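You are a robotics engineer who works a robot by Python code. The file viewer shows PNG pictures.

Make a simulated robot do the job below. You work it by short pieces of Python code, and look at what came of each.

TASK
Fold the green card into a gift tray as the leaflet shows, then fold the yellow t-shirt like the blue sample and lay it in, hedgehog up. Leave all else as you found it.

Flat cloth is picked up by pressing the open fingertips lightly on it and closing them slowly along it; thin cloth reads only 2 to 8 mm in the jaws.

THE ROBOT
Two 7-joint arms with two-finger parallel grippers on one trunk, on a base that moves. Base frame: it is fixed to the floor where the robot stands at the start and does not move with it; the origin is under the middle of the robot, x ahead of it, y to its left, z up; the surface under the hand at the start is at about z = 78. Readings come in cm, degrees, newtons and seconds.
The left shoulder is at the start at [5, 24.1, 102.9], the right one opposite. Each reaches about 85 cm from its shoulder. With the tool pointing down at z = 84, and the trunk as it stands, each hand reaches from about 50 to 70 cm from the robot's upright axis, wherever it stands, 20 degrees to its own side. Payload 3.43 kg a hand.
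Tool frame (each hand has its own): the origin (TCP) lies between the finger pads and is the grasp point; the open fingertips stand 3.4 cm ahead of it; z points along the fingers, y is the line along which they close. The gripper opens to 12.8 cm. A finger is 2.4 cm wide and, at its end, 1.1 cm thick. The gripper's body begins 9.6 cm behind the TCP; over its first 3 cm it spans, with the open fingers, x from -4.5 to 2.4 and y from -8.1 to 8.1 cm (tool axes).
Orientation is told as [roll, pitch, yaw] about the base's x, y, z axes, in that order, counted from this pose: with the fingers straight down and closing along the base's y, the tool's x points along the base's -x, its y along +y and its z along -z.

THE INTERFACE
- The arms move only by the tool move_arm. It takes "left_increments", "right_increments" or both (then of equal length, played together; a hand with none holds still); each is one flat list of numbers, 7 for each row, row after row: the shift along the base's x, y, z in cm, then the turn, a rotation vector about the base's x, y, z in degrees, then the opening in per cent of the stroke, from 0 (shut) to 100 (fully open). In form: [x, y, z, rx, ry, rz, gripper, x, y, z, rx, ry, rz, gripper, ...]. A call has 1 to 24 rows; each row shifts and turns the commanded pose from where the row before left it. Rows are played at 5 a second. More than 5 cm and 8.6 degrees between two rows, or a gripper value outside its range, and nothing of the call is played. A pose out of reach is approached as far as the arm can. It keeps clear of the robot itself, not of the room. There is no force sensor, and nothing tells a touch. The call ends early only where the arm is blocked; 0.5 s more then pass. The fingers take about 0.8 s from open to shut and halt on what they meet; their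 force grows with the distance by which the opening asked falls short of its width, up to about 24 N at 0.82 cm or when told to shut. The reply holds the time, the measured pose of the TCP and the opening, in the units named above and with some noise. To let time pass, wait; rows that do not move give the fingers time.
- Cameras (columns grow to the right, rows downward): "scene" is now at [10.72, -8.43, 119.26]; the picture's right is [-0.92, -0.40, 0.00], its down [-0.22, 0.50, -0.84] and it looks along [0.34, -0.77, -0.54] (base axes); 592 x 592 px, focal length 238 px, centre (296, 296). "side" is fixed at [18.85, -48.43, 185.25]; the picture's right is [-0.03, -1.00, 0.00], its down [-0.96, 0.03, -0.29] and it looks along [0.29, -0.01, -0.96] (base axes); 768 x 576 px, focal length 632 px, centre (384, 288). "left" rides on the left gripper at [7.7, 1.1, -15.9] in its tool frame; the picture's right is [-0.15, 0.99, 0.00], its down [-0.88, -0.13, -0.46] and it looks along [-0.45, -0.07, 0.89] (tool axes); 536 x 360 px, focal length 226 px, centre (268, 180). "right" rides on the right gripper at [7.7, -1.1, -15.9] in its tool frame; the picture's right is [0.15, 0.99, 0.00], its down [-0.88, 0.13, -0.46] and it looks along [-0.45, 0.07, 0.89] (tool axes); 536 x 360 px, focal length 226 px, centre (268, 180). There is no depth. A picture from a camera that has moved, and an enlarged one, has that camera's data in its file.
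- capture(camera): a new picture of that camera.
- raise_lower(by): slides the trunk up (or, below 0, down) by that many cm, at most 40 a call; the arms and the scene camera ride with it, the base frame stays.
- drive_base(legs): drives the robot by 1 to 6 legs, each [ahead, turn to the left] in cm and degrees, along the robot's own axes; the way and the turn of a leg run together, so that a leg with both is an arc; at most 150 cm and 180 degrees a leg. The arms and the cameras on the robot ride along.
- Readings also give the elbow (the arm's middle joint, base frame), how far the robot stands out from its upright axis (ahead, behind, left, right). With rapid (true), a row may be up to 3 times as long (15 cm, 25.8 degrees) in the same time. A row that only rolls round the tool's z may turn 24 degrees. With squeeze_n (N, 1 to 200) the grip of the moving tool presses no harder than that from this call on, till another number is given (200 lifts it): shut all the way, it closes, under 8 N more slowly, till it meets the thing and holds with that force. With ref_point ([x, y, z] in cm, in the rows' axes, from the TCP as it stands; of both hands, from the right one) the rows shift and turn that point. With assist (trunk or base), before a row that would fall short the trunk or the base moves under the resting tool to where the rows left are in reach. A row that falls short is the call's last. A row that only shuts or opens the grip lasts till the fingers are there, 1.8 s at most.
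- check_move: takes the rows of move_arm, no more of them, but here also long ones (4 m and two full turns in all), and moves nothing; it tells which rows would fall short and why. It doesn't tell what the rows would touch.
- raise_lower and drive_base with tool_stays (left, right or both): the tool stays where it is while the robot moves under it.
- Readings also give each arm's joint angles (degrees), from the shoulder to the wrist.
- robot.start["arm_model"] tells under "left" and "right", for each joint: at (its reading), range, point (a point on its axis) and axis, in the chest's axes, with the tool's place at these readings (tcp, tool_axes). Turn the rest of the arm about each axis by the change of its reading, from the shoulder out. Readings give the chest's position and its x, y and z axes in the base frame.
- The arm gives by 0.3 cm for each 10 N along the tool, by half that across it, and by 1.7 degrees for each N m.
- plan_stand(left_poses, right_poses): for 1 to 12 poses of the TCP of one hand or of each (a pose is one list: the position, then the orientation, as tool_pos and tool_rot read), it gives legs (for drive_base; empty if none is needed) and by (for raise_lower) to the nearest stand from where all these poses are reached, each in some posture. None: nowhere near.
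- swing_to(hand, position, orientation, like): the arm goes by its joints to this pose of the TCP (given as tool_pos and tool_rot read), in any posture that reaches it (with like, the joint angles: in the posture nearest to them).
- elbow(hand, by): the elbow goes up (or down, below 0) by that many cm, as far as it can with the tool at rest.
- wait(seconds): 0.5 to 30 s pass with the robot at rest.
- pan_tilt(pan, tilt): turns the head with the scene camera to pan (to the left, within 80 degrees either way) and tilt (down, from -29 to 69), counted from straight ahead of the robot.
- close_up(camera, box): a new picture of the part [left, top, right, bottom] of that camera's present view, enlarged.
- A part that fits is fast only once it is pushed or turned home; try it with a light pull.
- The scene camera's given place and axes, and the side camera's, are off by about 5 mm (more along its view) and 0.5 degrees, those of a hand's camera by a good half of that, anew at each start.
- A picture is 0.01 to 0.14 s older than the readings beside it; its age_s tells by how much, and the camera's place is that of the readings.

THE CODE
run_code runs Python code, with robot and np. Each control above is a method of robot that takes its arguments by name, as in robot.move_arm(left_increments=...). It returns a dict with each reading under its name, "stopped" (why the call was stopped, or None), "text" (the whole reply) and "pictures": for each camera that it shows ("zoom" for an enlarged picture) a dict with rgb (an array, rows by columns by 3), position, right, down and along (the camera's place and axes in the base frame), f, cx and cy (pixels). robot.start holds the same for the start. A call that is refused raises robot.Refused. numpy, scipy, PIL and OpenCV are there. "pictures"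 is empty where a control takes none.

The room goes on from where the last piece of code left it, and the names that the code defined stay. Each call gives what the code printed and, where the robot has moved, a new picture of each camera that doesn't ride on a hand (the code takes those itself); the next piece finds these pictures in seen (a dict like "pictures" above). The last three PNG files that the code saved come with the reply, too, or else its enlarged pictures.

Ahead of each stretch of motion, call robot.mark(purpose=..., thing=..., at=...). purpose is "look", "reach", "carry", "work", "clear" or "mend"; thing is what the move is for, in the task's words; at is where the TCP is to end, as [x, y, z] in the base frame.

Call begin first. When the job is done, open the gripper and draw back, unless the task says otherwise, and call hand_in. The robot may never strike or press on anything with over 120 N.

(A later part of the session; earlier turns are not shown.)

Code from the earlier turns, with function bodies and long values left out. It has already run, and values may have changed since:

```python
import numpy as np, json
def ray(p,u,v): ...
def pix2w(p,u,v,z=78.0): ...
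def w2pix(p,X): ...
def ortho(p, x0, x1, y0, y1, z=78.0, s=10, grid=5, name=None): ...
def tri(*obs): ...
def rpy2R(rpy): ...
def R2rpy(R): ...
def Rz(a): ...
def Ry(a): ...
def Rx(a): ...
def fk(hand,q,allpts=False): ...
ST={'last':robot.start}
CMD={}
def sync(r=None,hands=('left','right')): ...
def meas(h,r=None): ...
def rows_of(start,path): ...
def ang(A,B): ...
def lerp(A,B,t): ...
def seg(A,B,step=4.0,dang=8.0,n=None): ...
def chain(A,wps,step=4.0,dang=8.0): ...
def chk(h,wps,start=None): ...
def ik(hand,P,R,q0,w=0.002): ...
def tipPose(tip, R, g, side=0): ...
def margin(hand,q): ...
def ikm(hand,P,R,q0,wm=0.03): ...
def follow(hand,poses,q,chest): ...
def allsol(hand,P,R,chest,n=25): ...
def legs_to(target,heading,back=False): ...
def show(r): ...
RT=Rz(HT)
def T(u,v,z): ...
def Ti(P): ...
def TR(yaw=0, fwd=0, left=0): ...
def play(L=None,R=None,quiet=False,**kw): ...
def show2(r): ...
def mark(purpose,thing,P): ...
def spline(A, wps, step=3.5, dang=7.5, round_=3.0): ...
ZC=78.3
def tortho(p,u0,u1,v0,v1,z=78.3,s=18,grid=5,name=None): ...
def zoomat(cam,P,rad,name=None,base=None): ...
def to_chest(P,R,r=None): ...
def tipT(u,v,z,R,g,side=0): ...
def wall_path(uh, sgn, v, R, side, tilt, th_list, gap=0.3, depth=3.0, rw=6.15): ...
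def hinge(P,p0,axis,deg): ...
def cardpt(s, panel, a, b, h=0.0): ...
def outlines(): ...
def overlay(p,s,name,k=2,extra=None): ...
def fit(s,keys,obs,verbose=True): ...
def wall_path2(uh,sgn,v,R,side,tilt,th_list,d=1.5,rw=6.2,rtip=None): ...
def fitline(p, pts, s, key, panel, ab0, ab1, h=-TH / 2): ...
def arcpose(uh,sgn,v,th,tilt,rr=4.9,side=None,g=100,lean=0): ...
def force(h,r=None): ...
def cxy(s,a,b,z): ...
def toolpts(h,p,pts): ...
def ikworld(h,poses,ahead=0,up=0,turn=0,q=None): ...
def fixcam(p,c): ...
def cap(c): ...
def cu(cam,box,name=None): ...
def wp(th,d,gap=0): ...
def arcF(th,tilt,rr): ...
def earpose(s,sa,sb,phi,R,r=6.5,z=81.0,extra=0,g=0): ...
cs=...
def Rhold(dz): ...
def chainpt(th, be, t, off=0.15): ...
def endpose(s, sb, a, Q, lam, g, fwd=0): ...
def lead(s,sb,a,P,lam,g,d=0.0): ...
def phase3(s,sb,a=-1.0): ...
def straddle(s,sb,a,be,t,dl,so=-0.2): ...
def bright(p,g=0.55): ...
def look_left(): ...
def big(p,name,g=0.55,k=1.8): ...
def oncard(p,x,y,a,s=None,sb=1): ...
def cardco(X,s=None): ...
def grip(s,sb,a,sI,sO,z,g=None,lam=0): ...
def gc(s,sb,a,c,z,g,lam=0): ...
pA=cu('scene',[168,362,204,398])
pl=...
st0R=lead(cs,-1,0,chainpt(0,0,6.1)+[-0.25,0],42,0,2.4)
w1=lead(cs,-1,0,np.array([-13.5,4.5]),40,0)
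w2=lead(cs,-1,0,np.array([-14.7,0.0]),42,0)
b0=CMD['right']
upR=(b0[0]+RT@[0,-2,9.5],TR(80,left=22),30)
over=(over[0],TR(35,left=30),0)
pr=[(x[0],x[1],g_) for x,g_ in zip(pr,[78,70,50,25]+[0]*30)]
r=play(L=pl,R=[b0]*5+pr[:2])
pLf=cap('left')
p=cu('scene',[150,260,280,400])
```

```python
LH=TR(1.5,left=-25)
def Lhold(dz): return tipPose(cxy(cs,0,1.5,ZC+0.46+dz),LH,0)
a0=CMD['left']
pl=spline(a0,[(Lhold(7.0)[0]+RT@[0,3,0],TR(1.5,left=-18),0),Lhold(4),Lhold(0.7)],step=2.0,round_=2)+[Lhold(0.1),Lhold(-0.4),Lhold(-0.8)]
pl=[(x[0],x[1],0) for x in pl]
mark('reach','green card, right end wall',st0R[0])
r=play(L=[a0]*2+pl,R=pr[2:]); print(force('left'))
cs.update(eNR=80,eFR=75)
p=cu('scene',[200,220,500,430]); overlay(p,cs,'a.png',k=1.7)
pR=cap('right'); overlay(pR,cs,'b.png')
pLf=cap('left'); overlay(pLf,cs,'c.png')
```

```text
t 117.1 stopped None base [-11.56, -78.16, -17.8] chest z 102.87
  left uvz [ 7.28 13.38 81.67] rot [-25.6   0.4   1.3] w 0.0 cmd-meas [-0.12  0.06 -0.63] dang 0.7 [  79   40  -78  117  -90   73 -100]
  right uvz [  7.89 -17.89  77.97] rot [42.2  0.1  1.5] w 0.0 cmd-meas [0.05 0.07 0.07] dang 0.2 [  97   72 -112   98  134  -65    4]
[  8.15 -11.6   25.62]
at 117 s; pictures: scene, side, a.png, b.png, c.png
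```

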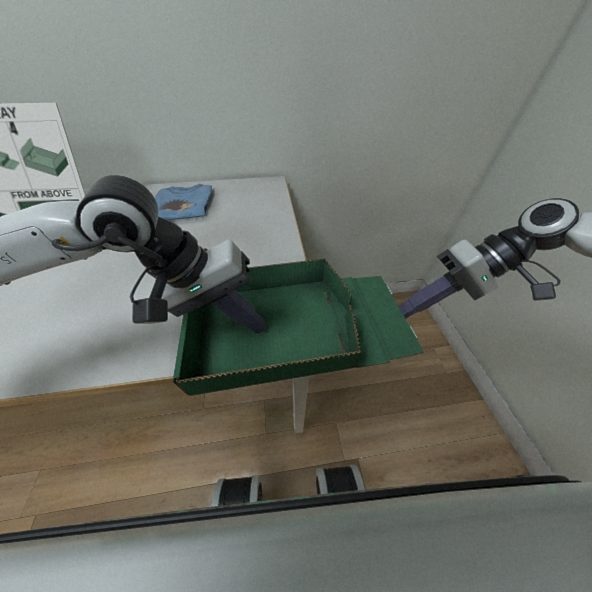

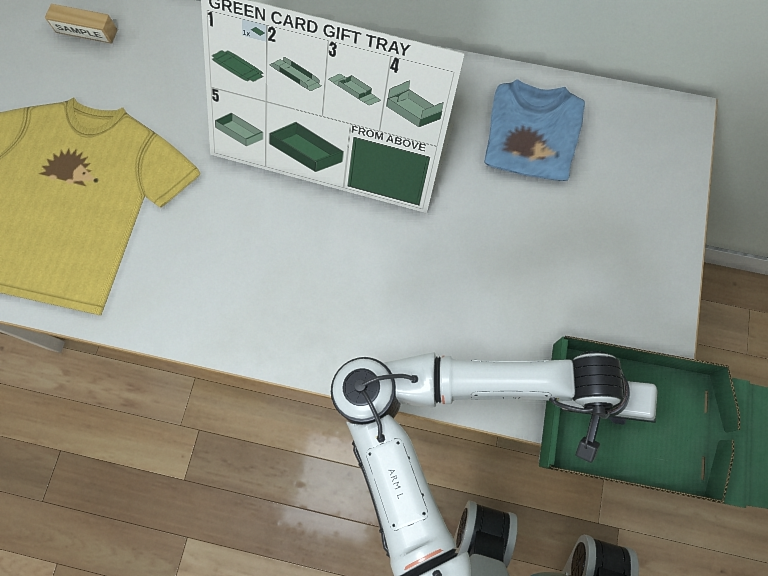

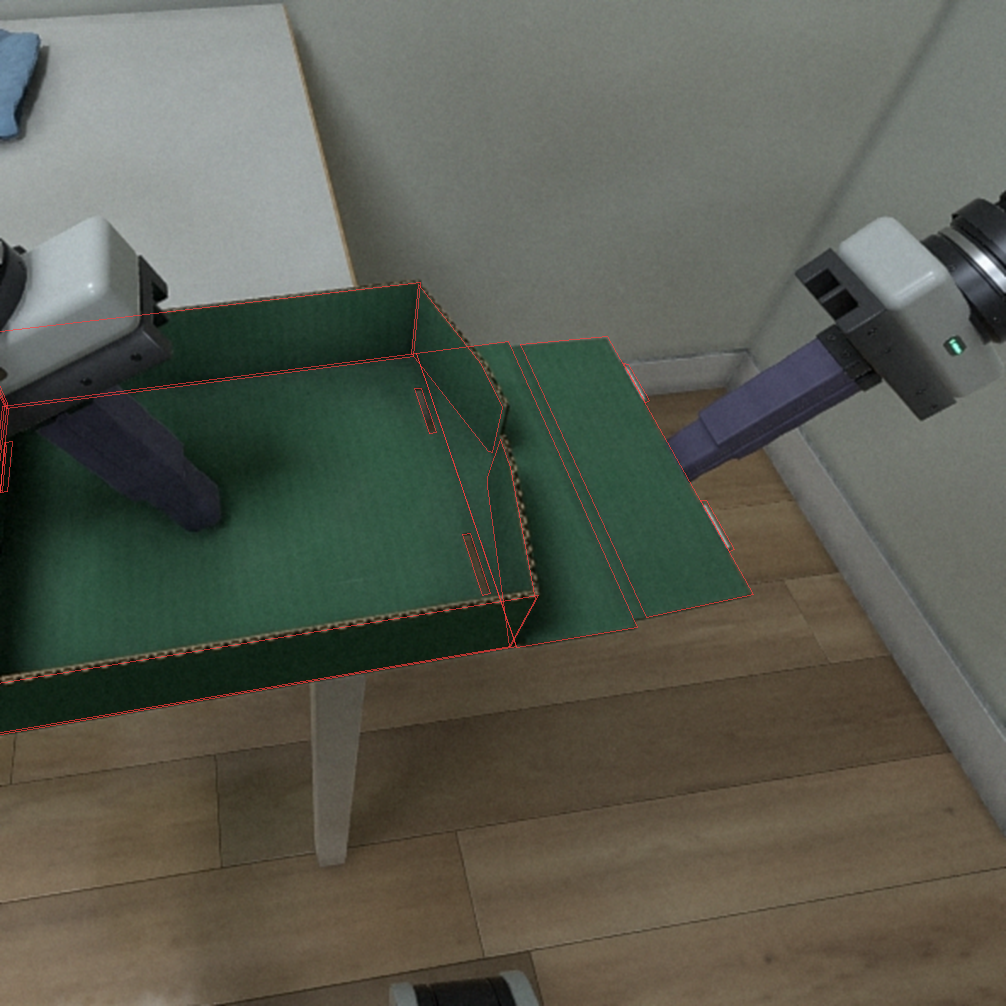

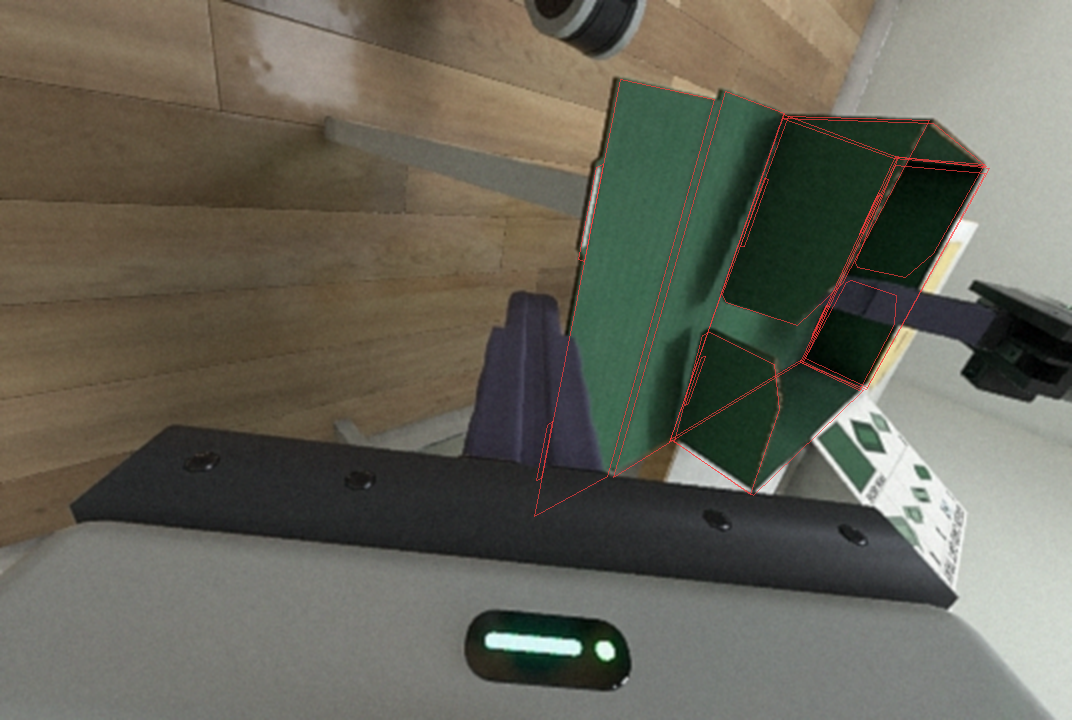

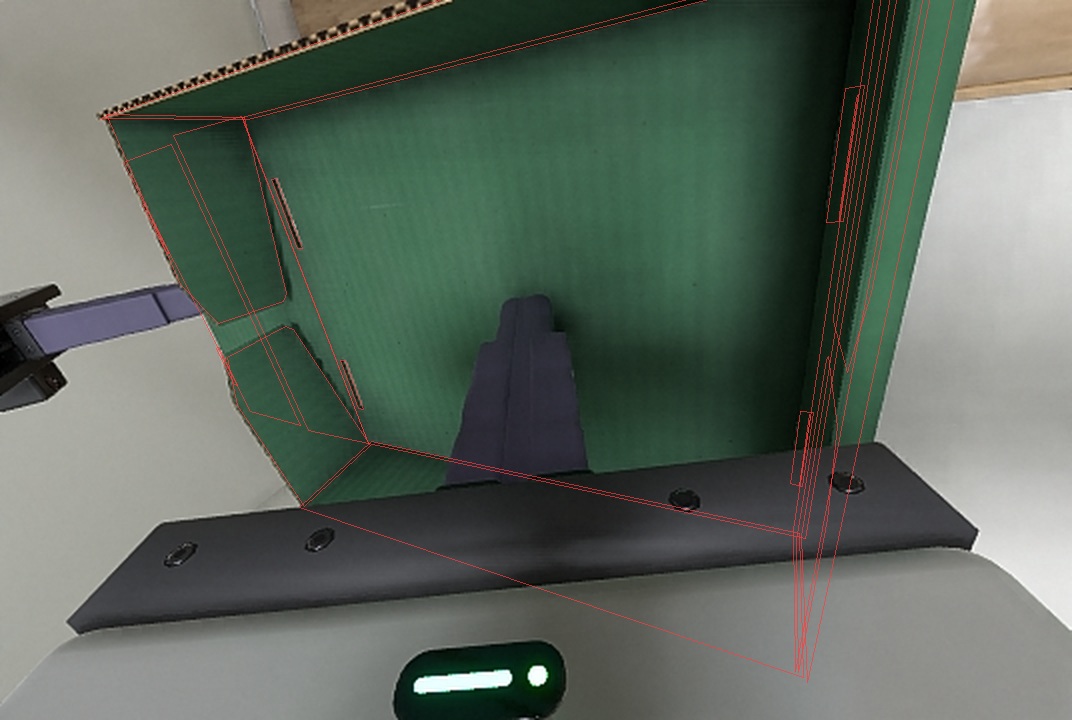

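```python
RB=TR(91.5,left=25)
def both(b,z=3.0,g=100): return tipPose(cxy(cs,0,b,78.18+z),RB,g)
b0=CMD['right']
wa=lead(cs,-1,0,np.array([-14.6,0.0]),42,0); wb=(lead(cs,-1,0,np.array([-13.6,4.0]),38,0)[0],TR(14,left=38),0)
pr=spline(b0,[wa,wb,both(-20,4.5,60),both(-18,3.0)],step=2.8,dang=8.3,round_=1.5)
n=len(pr); pr=[(x[0],x[1],float(np.clip((i-(n-7))/5*100,0,100))) for i,x in enumerate(pr)]
push=seg(pr[-1],both(-8.3),1.5)
print(n,chk('right',pr[::2]+[pr[-1],push[-1]]))
mark('work','green card, right ears',push[-1][0])
r=play(R=pr,quiet=True)
if not r['stopped']: r=play(R=push)
p=cu('scene',[200,220,420,400]); overlay(p,dict(cs,eNR=152,eFR=152),'a.png',k=1.7)
pR=cap('right'); overlay(pR,dict(cs,eNR=152,eFR=152),'b.png')
```

```text
13 every row is in reach
t 121.9 stopped None base [-11.56, -78.16, -17.8] chest z 102.87
  left uvz [ 7.28 13.38 81.67] rot [-25.6   0.4   1.3] w 0.0 cmd-meas [-0.12  0.06 -0.63] dang 0.7 [  80   41  -79  117  -90   72 -100]
  right uvz [ 7.35  0.69 84.27] rot [ -0.4 -24.8  91.5] w 12.77 cmd-meas [ 0.07  0.07 -0.01] dang 0.3 [ 104   46 -101  114  111  -63  -31]
at 122 s; pictures: scene, side, a.png, b.png
```

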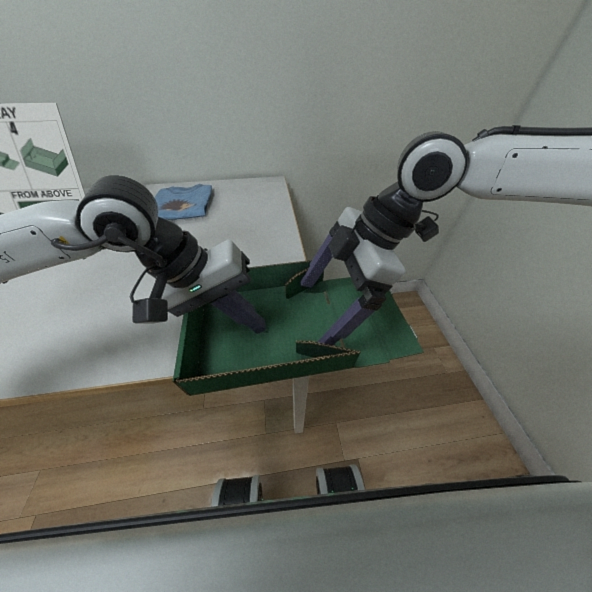

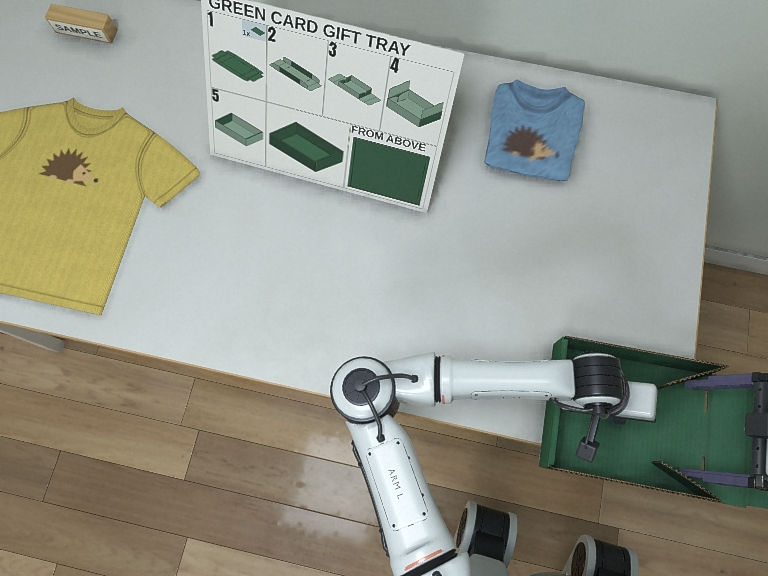

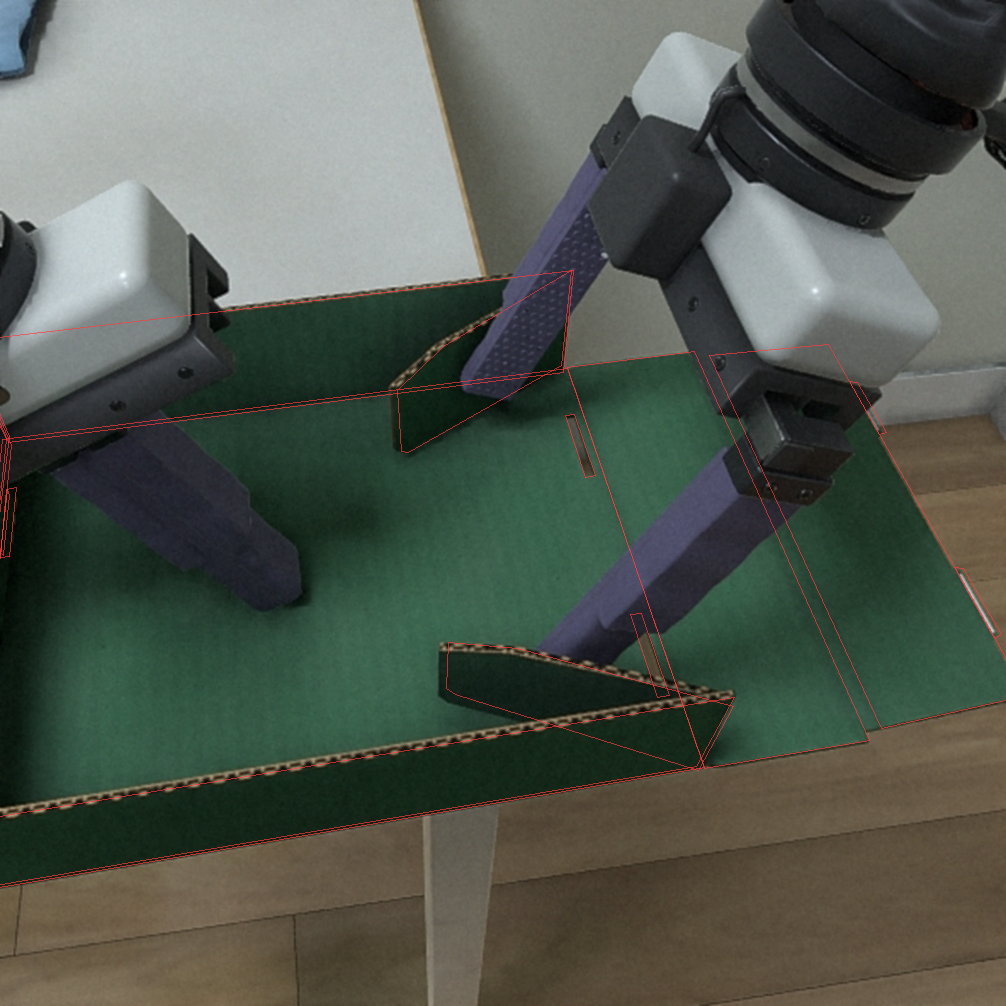

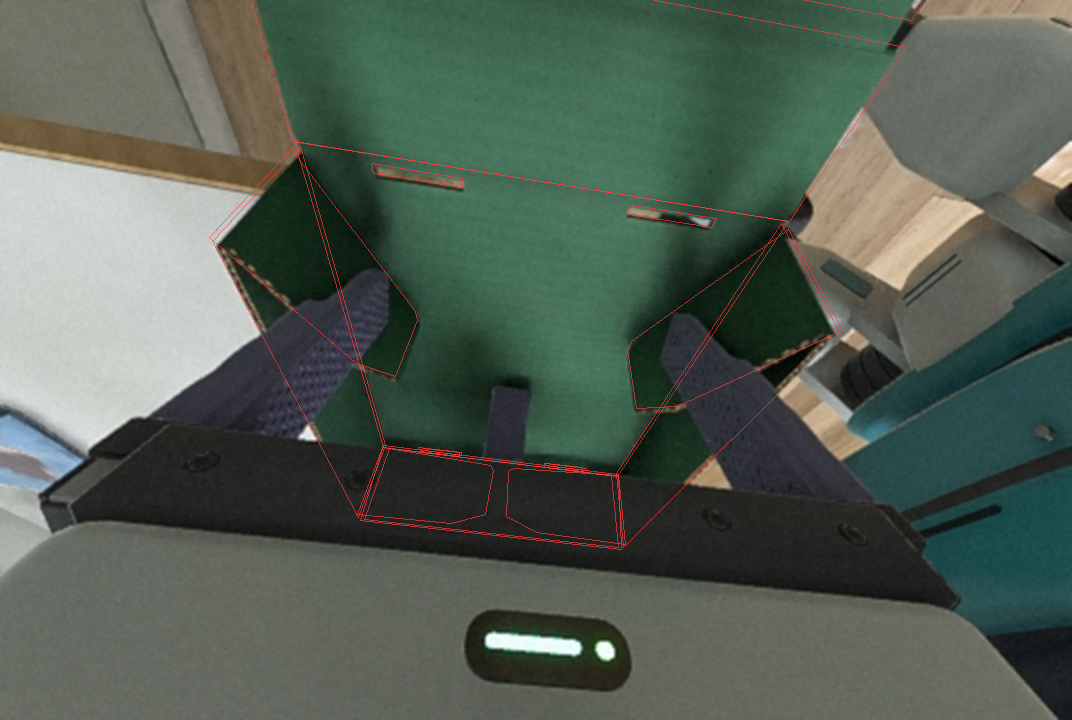

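```python
r=robot.wait(seconds=6); ST['last']=r
back=seg(CMD['right'],both(-17.5),2.0)
pr=spline(back[-1],[both(-20,4.5,60),wb,wa,st0R],step=2.8,dang=8.3,round_=1.5)
pr=[(x[0],x[1],float(np.clip(75-25*i,0,100))) for i,x in enumerate(pr)]
mark('reach','green card, right end wall',st0R[0])
r=play(R=back+pr)
cs.update(eNR=88,eFR=88,wN=88,wF=88)
p=cu('scene',[260,230,440,390]); overlay(p,cs,'a.png',k=1.7)
pLf=cap('left'); overlay(pLf,cs,'c.png')
```

```text
t 131.9 stopped None base [-11.56, -78.16, -17.8] chest z 102.87
  left uvz [ 7.29 13.38 81.67] rot [-25.6   0.4   1.3] w 0.0 cmd-meas [-0.13  0.05 -0.63] dang 0.7 [  80   41  -79  117  -90   72 -100]
  right uvz [  7.89 -17.88  78.1 ] rot [42.3  0.3  1.4] w 0.0 cmd-meas [ 0.05  0.06 -0.06] dang 0.4 [  97   72 -112   98  134  -65    4]
at 132 s; pictures: scene, side, a.png, c.png
```

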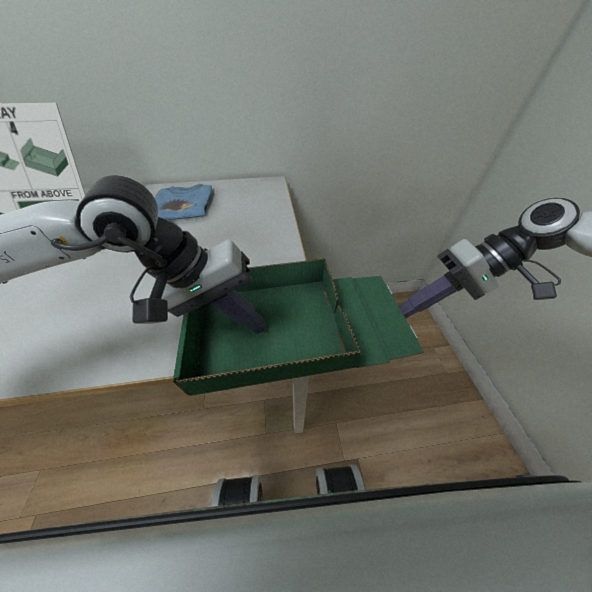

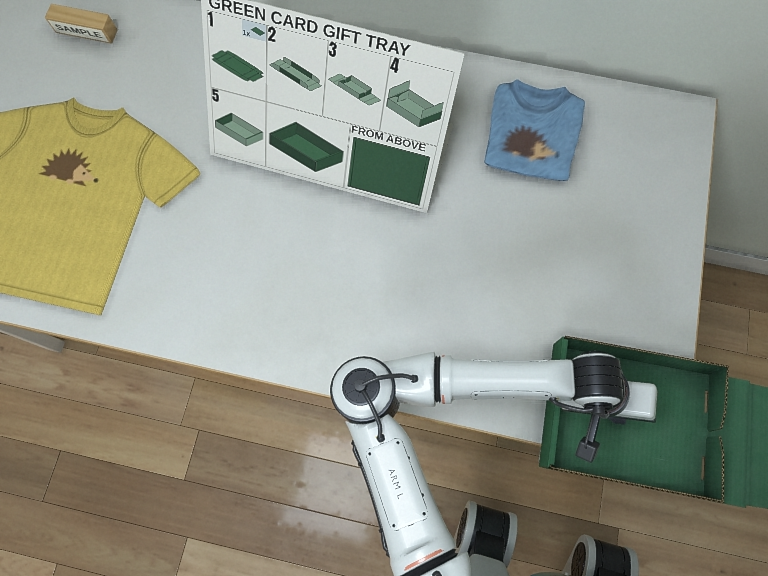

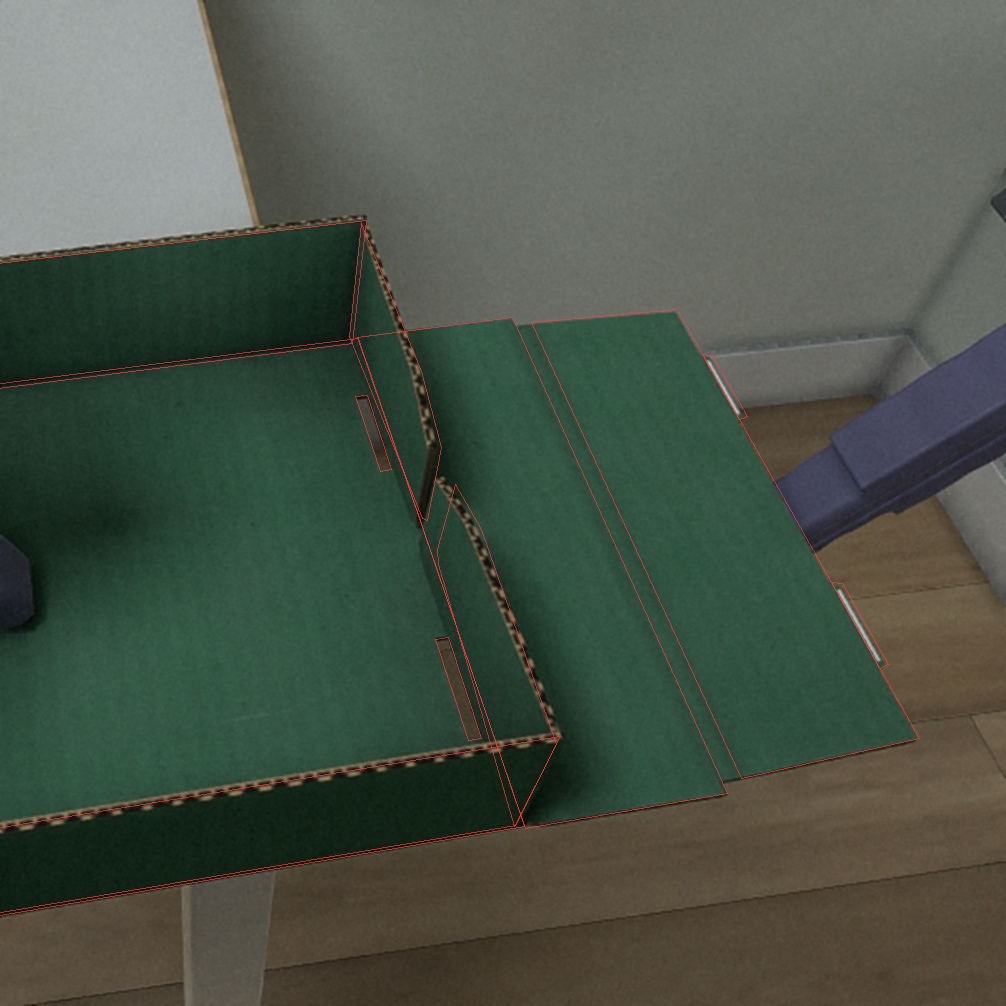

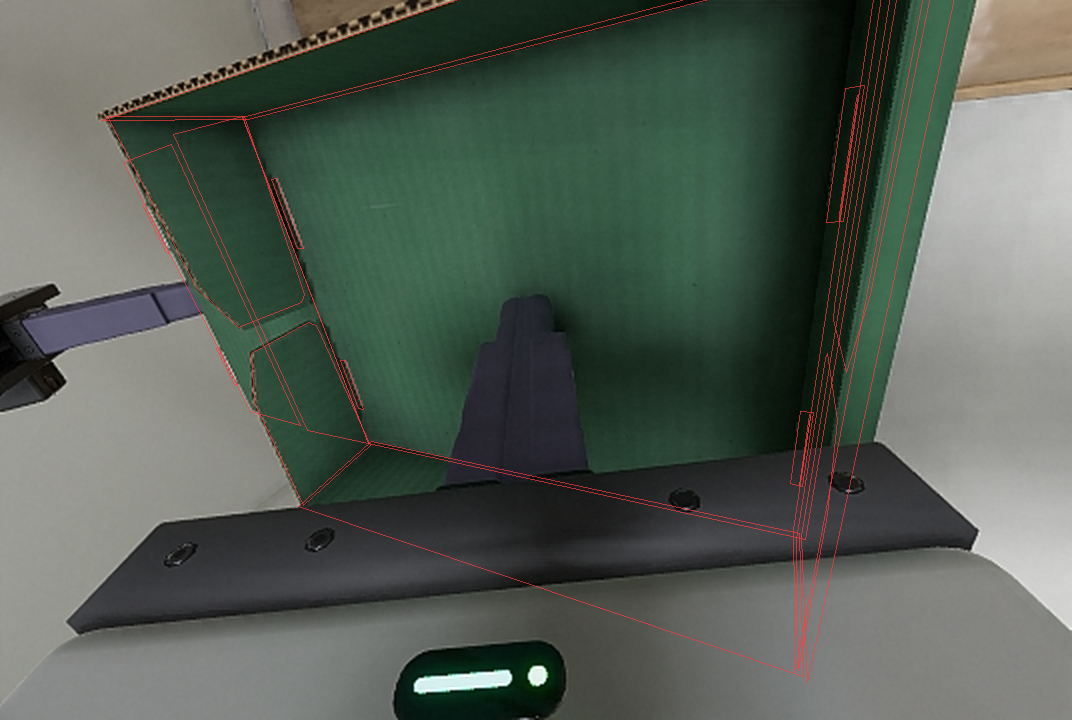

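```python
ph1=[lead(cs,-1,0,chainpt(th,be,6.1),42,0,d) for th,be,d in[(2,2,2.4),(6,6,2.4),(12,10,2.3),(19,13,2.2),(26,15,2.1),(33,15,2.0)]]
ph2=[lead(cs,-1,0,chainpt(th,be,4.2),lam,0) for th,be,lam in[(41,15,42),(50,15,41),(59,15,40),(68,16,39),(76,17,38),(83,18,37),(89,20,36)]]
ph3=phase3(cs,-1,0)
ph4=[straddle(cs,-1,0,*x) for x in[(117,3.4,-0.25,-0.3),(128,3.7,0.1),(138,4.2,0.15),(146,4.9,0.15),(152,5.6,0.15)]]+[grip(cs,-1,0,3.1,-0.3,0.9),grip(cs,-1,0,2.9,-0.4,0.2),grip(cs,-1,0,2.9,-0.4,0.2)]
ph5=[gc(cs,-1,0,*x) for x in[(1.15,0.25,2.5),(0.95,0.5,1.6),(0.7,0.75,0.7),(0.45,0.9,0),(0.3,0.95,0),(0.3,0.95,0),(0.3,0.95,0)]]
print(chk('right',ph1[1::2]+ph2[::2]+ph3[1::2]+ph4[1::2]+ph5[::3]))
mark('work','green card, right end wall',ph3[-1][0])
r=play(R=ph1+ph2+ph3); print(force('right'),force('left'))
cs.update(oR=89,iR=98,eNR=90,eFR=90)
p=cu('scene',[260,230,440,390]); overlay(p,cs,'a.png',k=1.7)
pR=cap('right'); overlay(pR,cs,'b.png')
pLf=cap('left'); overlay(pLf,cs,'c.png')
```

```text
every row is in reach
t 136.7 stopped None base [-11.56, -78.16, -17.8] chest z 102.87
  left uvz [ 7.29 13.38 81.67] rot [-25.6   0.4   1.3] w 0.0 cmd-meas [-0.13  0.05 -0.63] dang 0.7 [  80   41  -79  117  -90   72 -100]
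  right uvz [ 7.44 -1.46 87.81] rot [0.2 0.  1.4] w 4.94 cmd-meas [ 0.07 -0.01 -0.2 ] dang 0.2 [ 123   29 -114  108  116  -76   65]
[-4.67  0.6   6.67] [  8.79 -11.45  25.59]
at 137 s; pictures: scene, side, a.png, b.png, c.png
```

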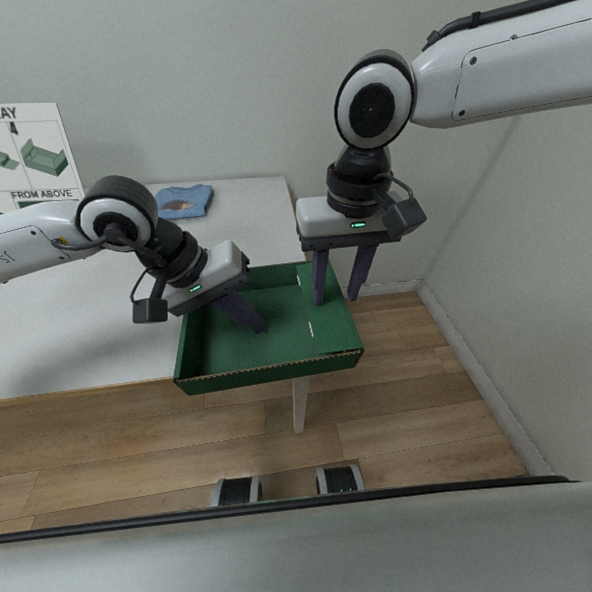

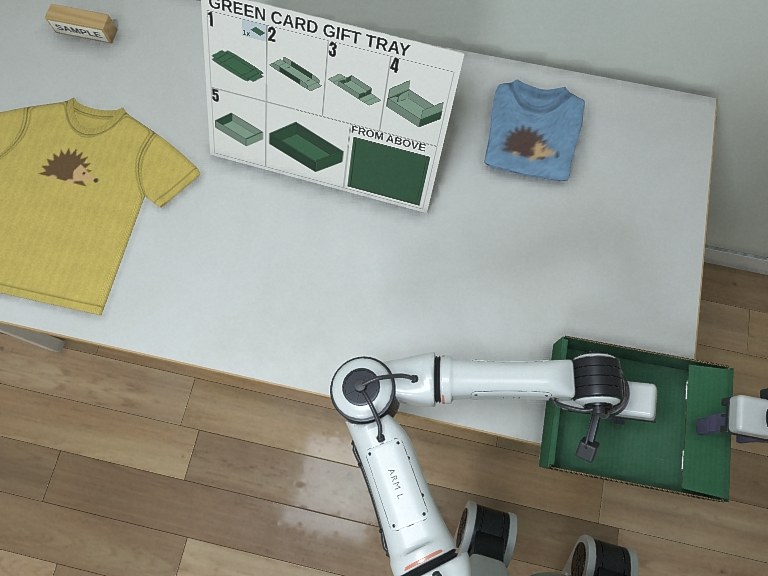

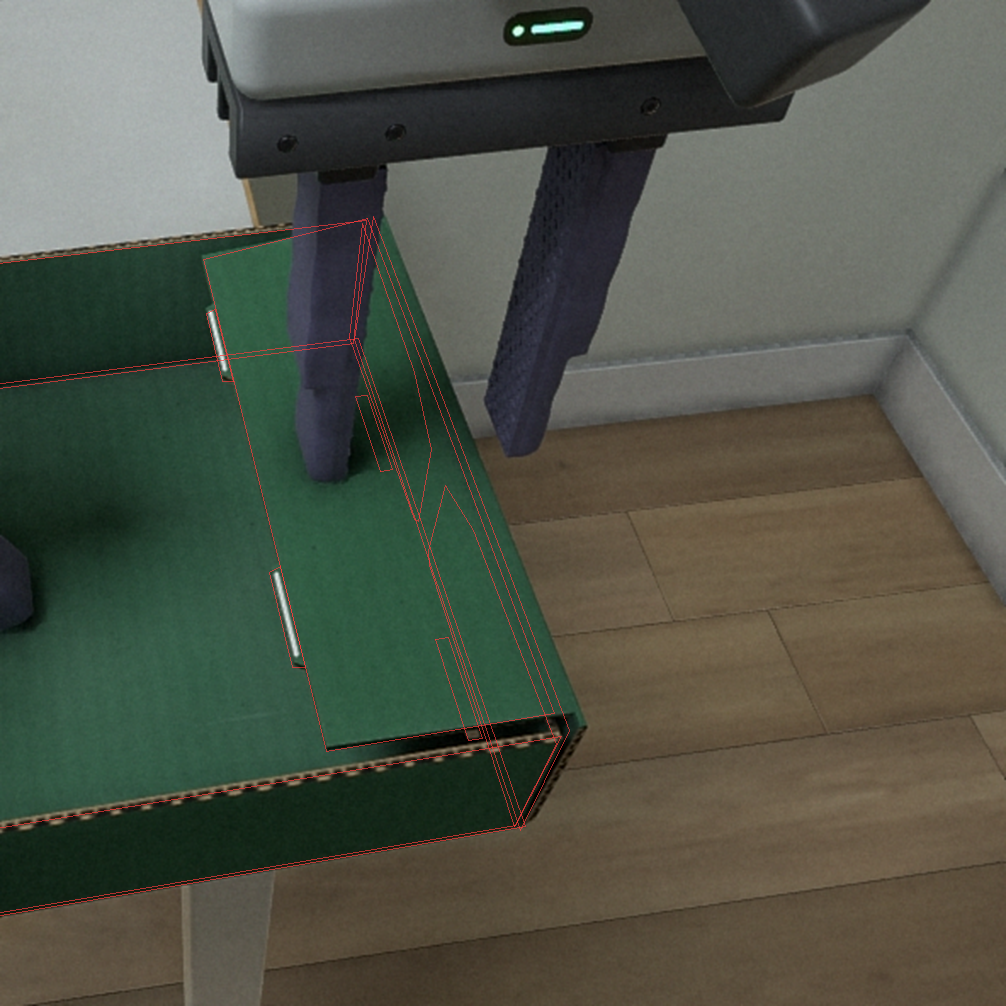

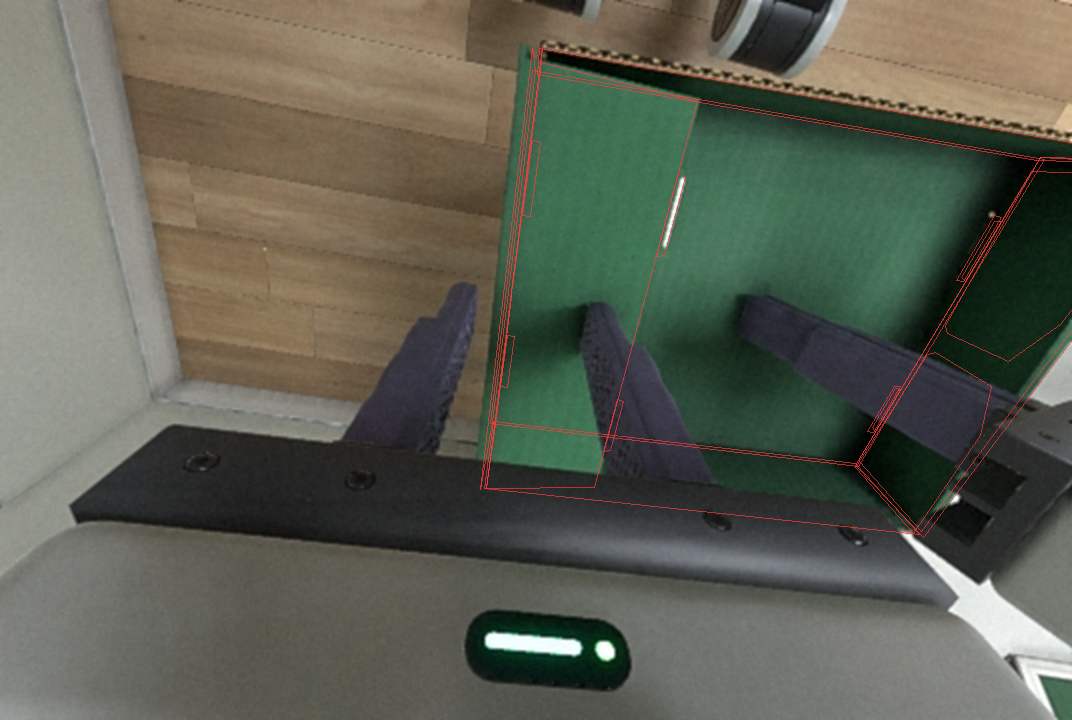

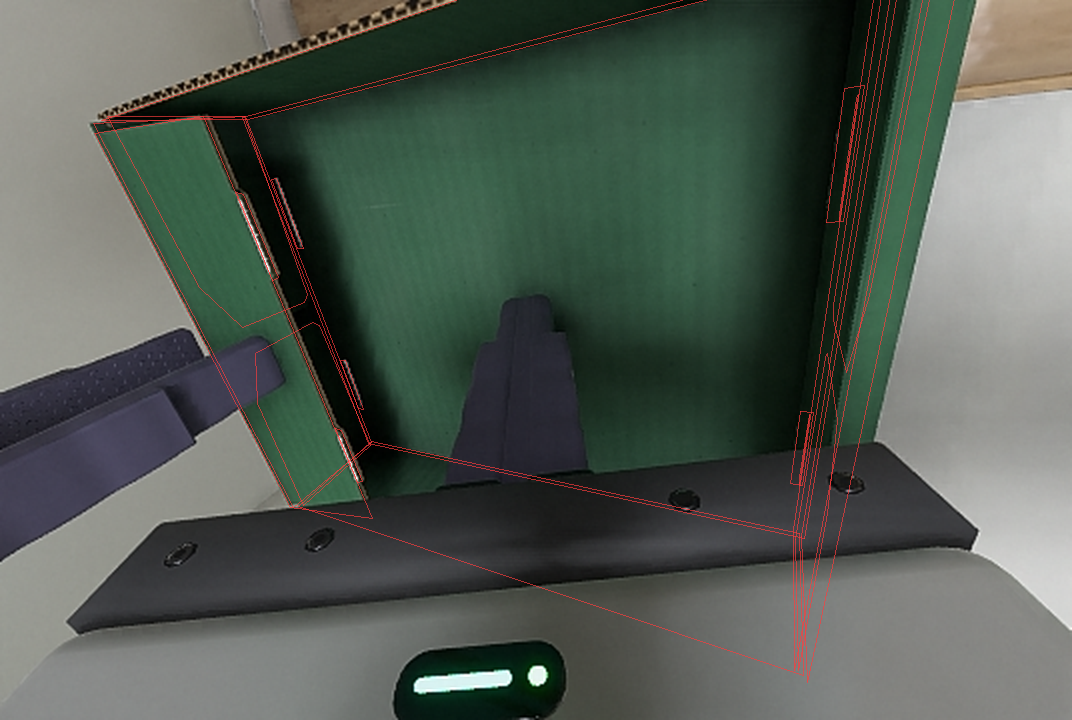

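```python
mark('work','green card, right inner wall',ph5[-1][0])
r=play(R=ph4,L=[Lhold(-0.8)]*4+[Lhold(-1.05),Lhold(-1.3)]); print(force('right'),force('left'))
if not r['stopped']:
    r=play(R=ph5); print(force('right'),force('left'))
def look_right():
    p=cu('scene',[290,250,400,380]); big(p,'a.png',k=1.7)
    pL=cu('left',[30,40,260,260]); big(pL,'b.png',k=2)
look_right()
```

```text
t 138.8 stopped None base [-11.56, -78.16, -17.8] chest z 102.82
  left uvz [ 7.29 13.4  81.58] rot [-25.8   0.3   1.4] w 0.0 cmd-meas [-0.13  0.04 -1.04] dang 0.9 [  80   41  -79  117  -90   72 -100]
  right uvz [ 7.41 -1.58 81.84] rot [ 0.  -0.2  1.4] w 3.34 cmd-meas [ 0.11 -0.06 -0.06] dang 0.2 [ 118   28 -118  111  110  -69   68]
[-7.01  4.09  1.99] [  8.58 -15.67  41.66]
t 140.3 stopped None base [-11.56, -78.16, -17.8] chest z 102.82
  left uvz [ 7.29 13.33 81.57] rot [-25.8   0.3   1.3] w 0.0 cmd-meas [-0.13  0.11 -1.03] dang 0.9 [  80   41  -79  117  -90   72 -100]
  right uvz [ 7.44 -2.55 82.54] rot [0.2 0.  1.6] w 0.89 cmd-meas [ 0.11 -0.05 -0.01] dang 0.2 [ 119   30 -118  111  110  -70   66]
[-7.18  3.06  0.34] [  9.07 -19.78  42.18]
at 140 s; pictures: scene, side, a.png, b.png
```

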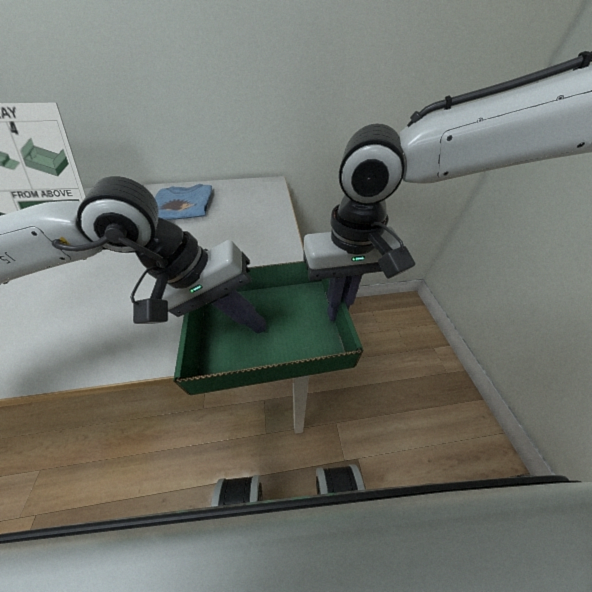

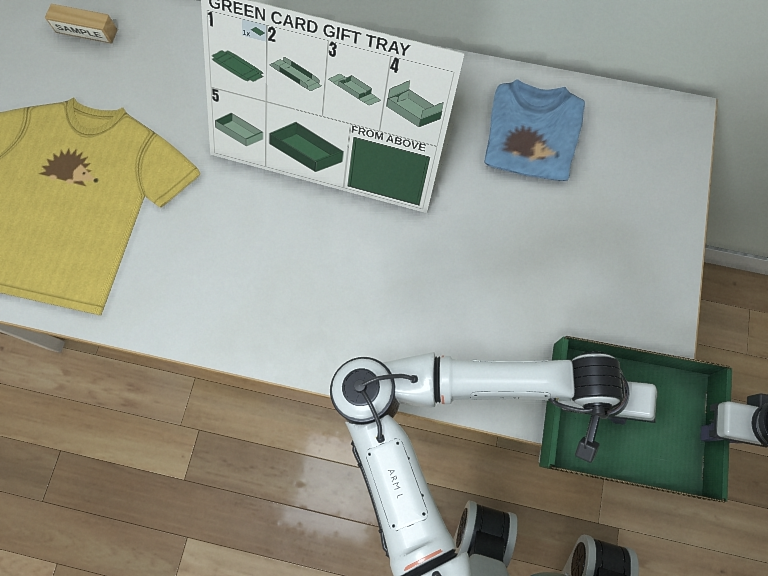

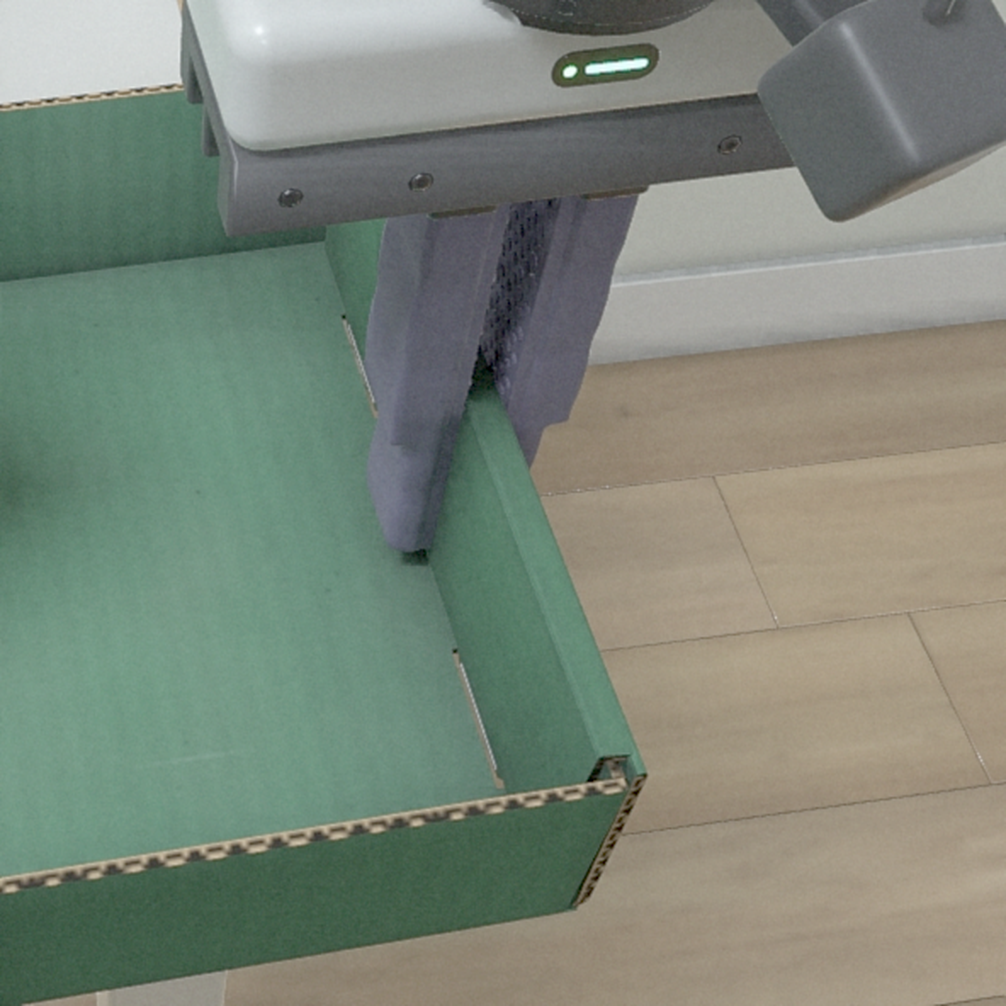

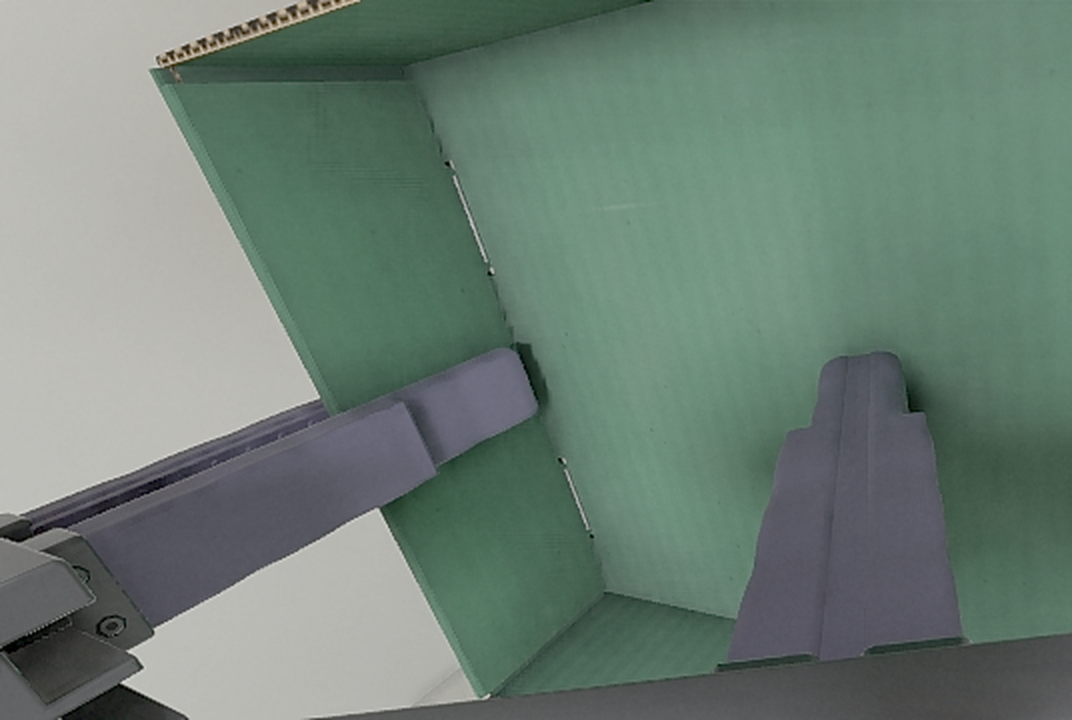

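```python
pl=[gc(cs,-1,0,0.3,z,0) for z in(0.55,0.15,-0.25,-0.6,-0.6)]
r=play(R=pl,L=[Lhold(-1.0),Lhold(-0.8)]); print(force('right'),force('left'))
look_right()
r=play(R=[gc(cs,-1,0,0.3,0.2,0),gc(cs,-1,0,0.3,0.55,0)],L=[Lhold(-0.5)]); print(force('right'),force('left'))
pL=cu('left',[95,75,167,135]); big(pL,'c.png',k=1.8)
```

```text
t 141.5 stopped None base [-11.57, -78.17, -17.8] chest z 102.84
  left uvz [ 7.29 13.33 81.66] rot [-25.7   0.1   1.4] w 0.0 cmd-meas [-0.13  0.11 -0.62] dang 0.9 [  80   40  -79  117  -90   72 -100]
  right uvz [ 7.49 -2.53 82.24] rot [ 0.2 -0.4  1.6] w 0.91 cmd-meas [ 0.05 -0.06 -1.26] dang 0.5 [ 118   30 -118  111  109  -70   67]
[-3.02  4.22 42.  ] [  9.07 -14.4   25.9 ]
t 142.0 stopped None base [-11.56, -78.16, -17.8] chest z 102.76
  left uvz [ 7.32 13.33 81.71] rot [-25.6   0.4   1.4] w 0.0 cmd-meas [-0.16  0.11 -0.37] dang 0.7 [  80   40  -79  117  -89   73 -100]
  right uvz [ 7.51 -2.54 82.25] rot [ 0.2 -0.4  1.6] w 0.89 cmd-meas [ 0.04 -0.05 -0.12] dang 0.5 [ 119   30 -118  112  109  -70   67]
[-2.47  3.6   4.  ] [ 10.42 -11.43  16.03]
at 142 s; pictures: scene, side, a.png, b.png, c.png
```

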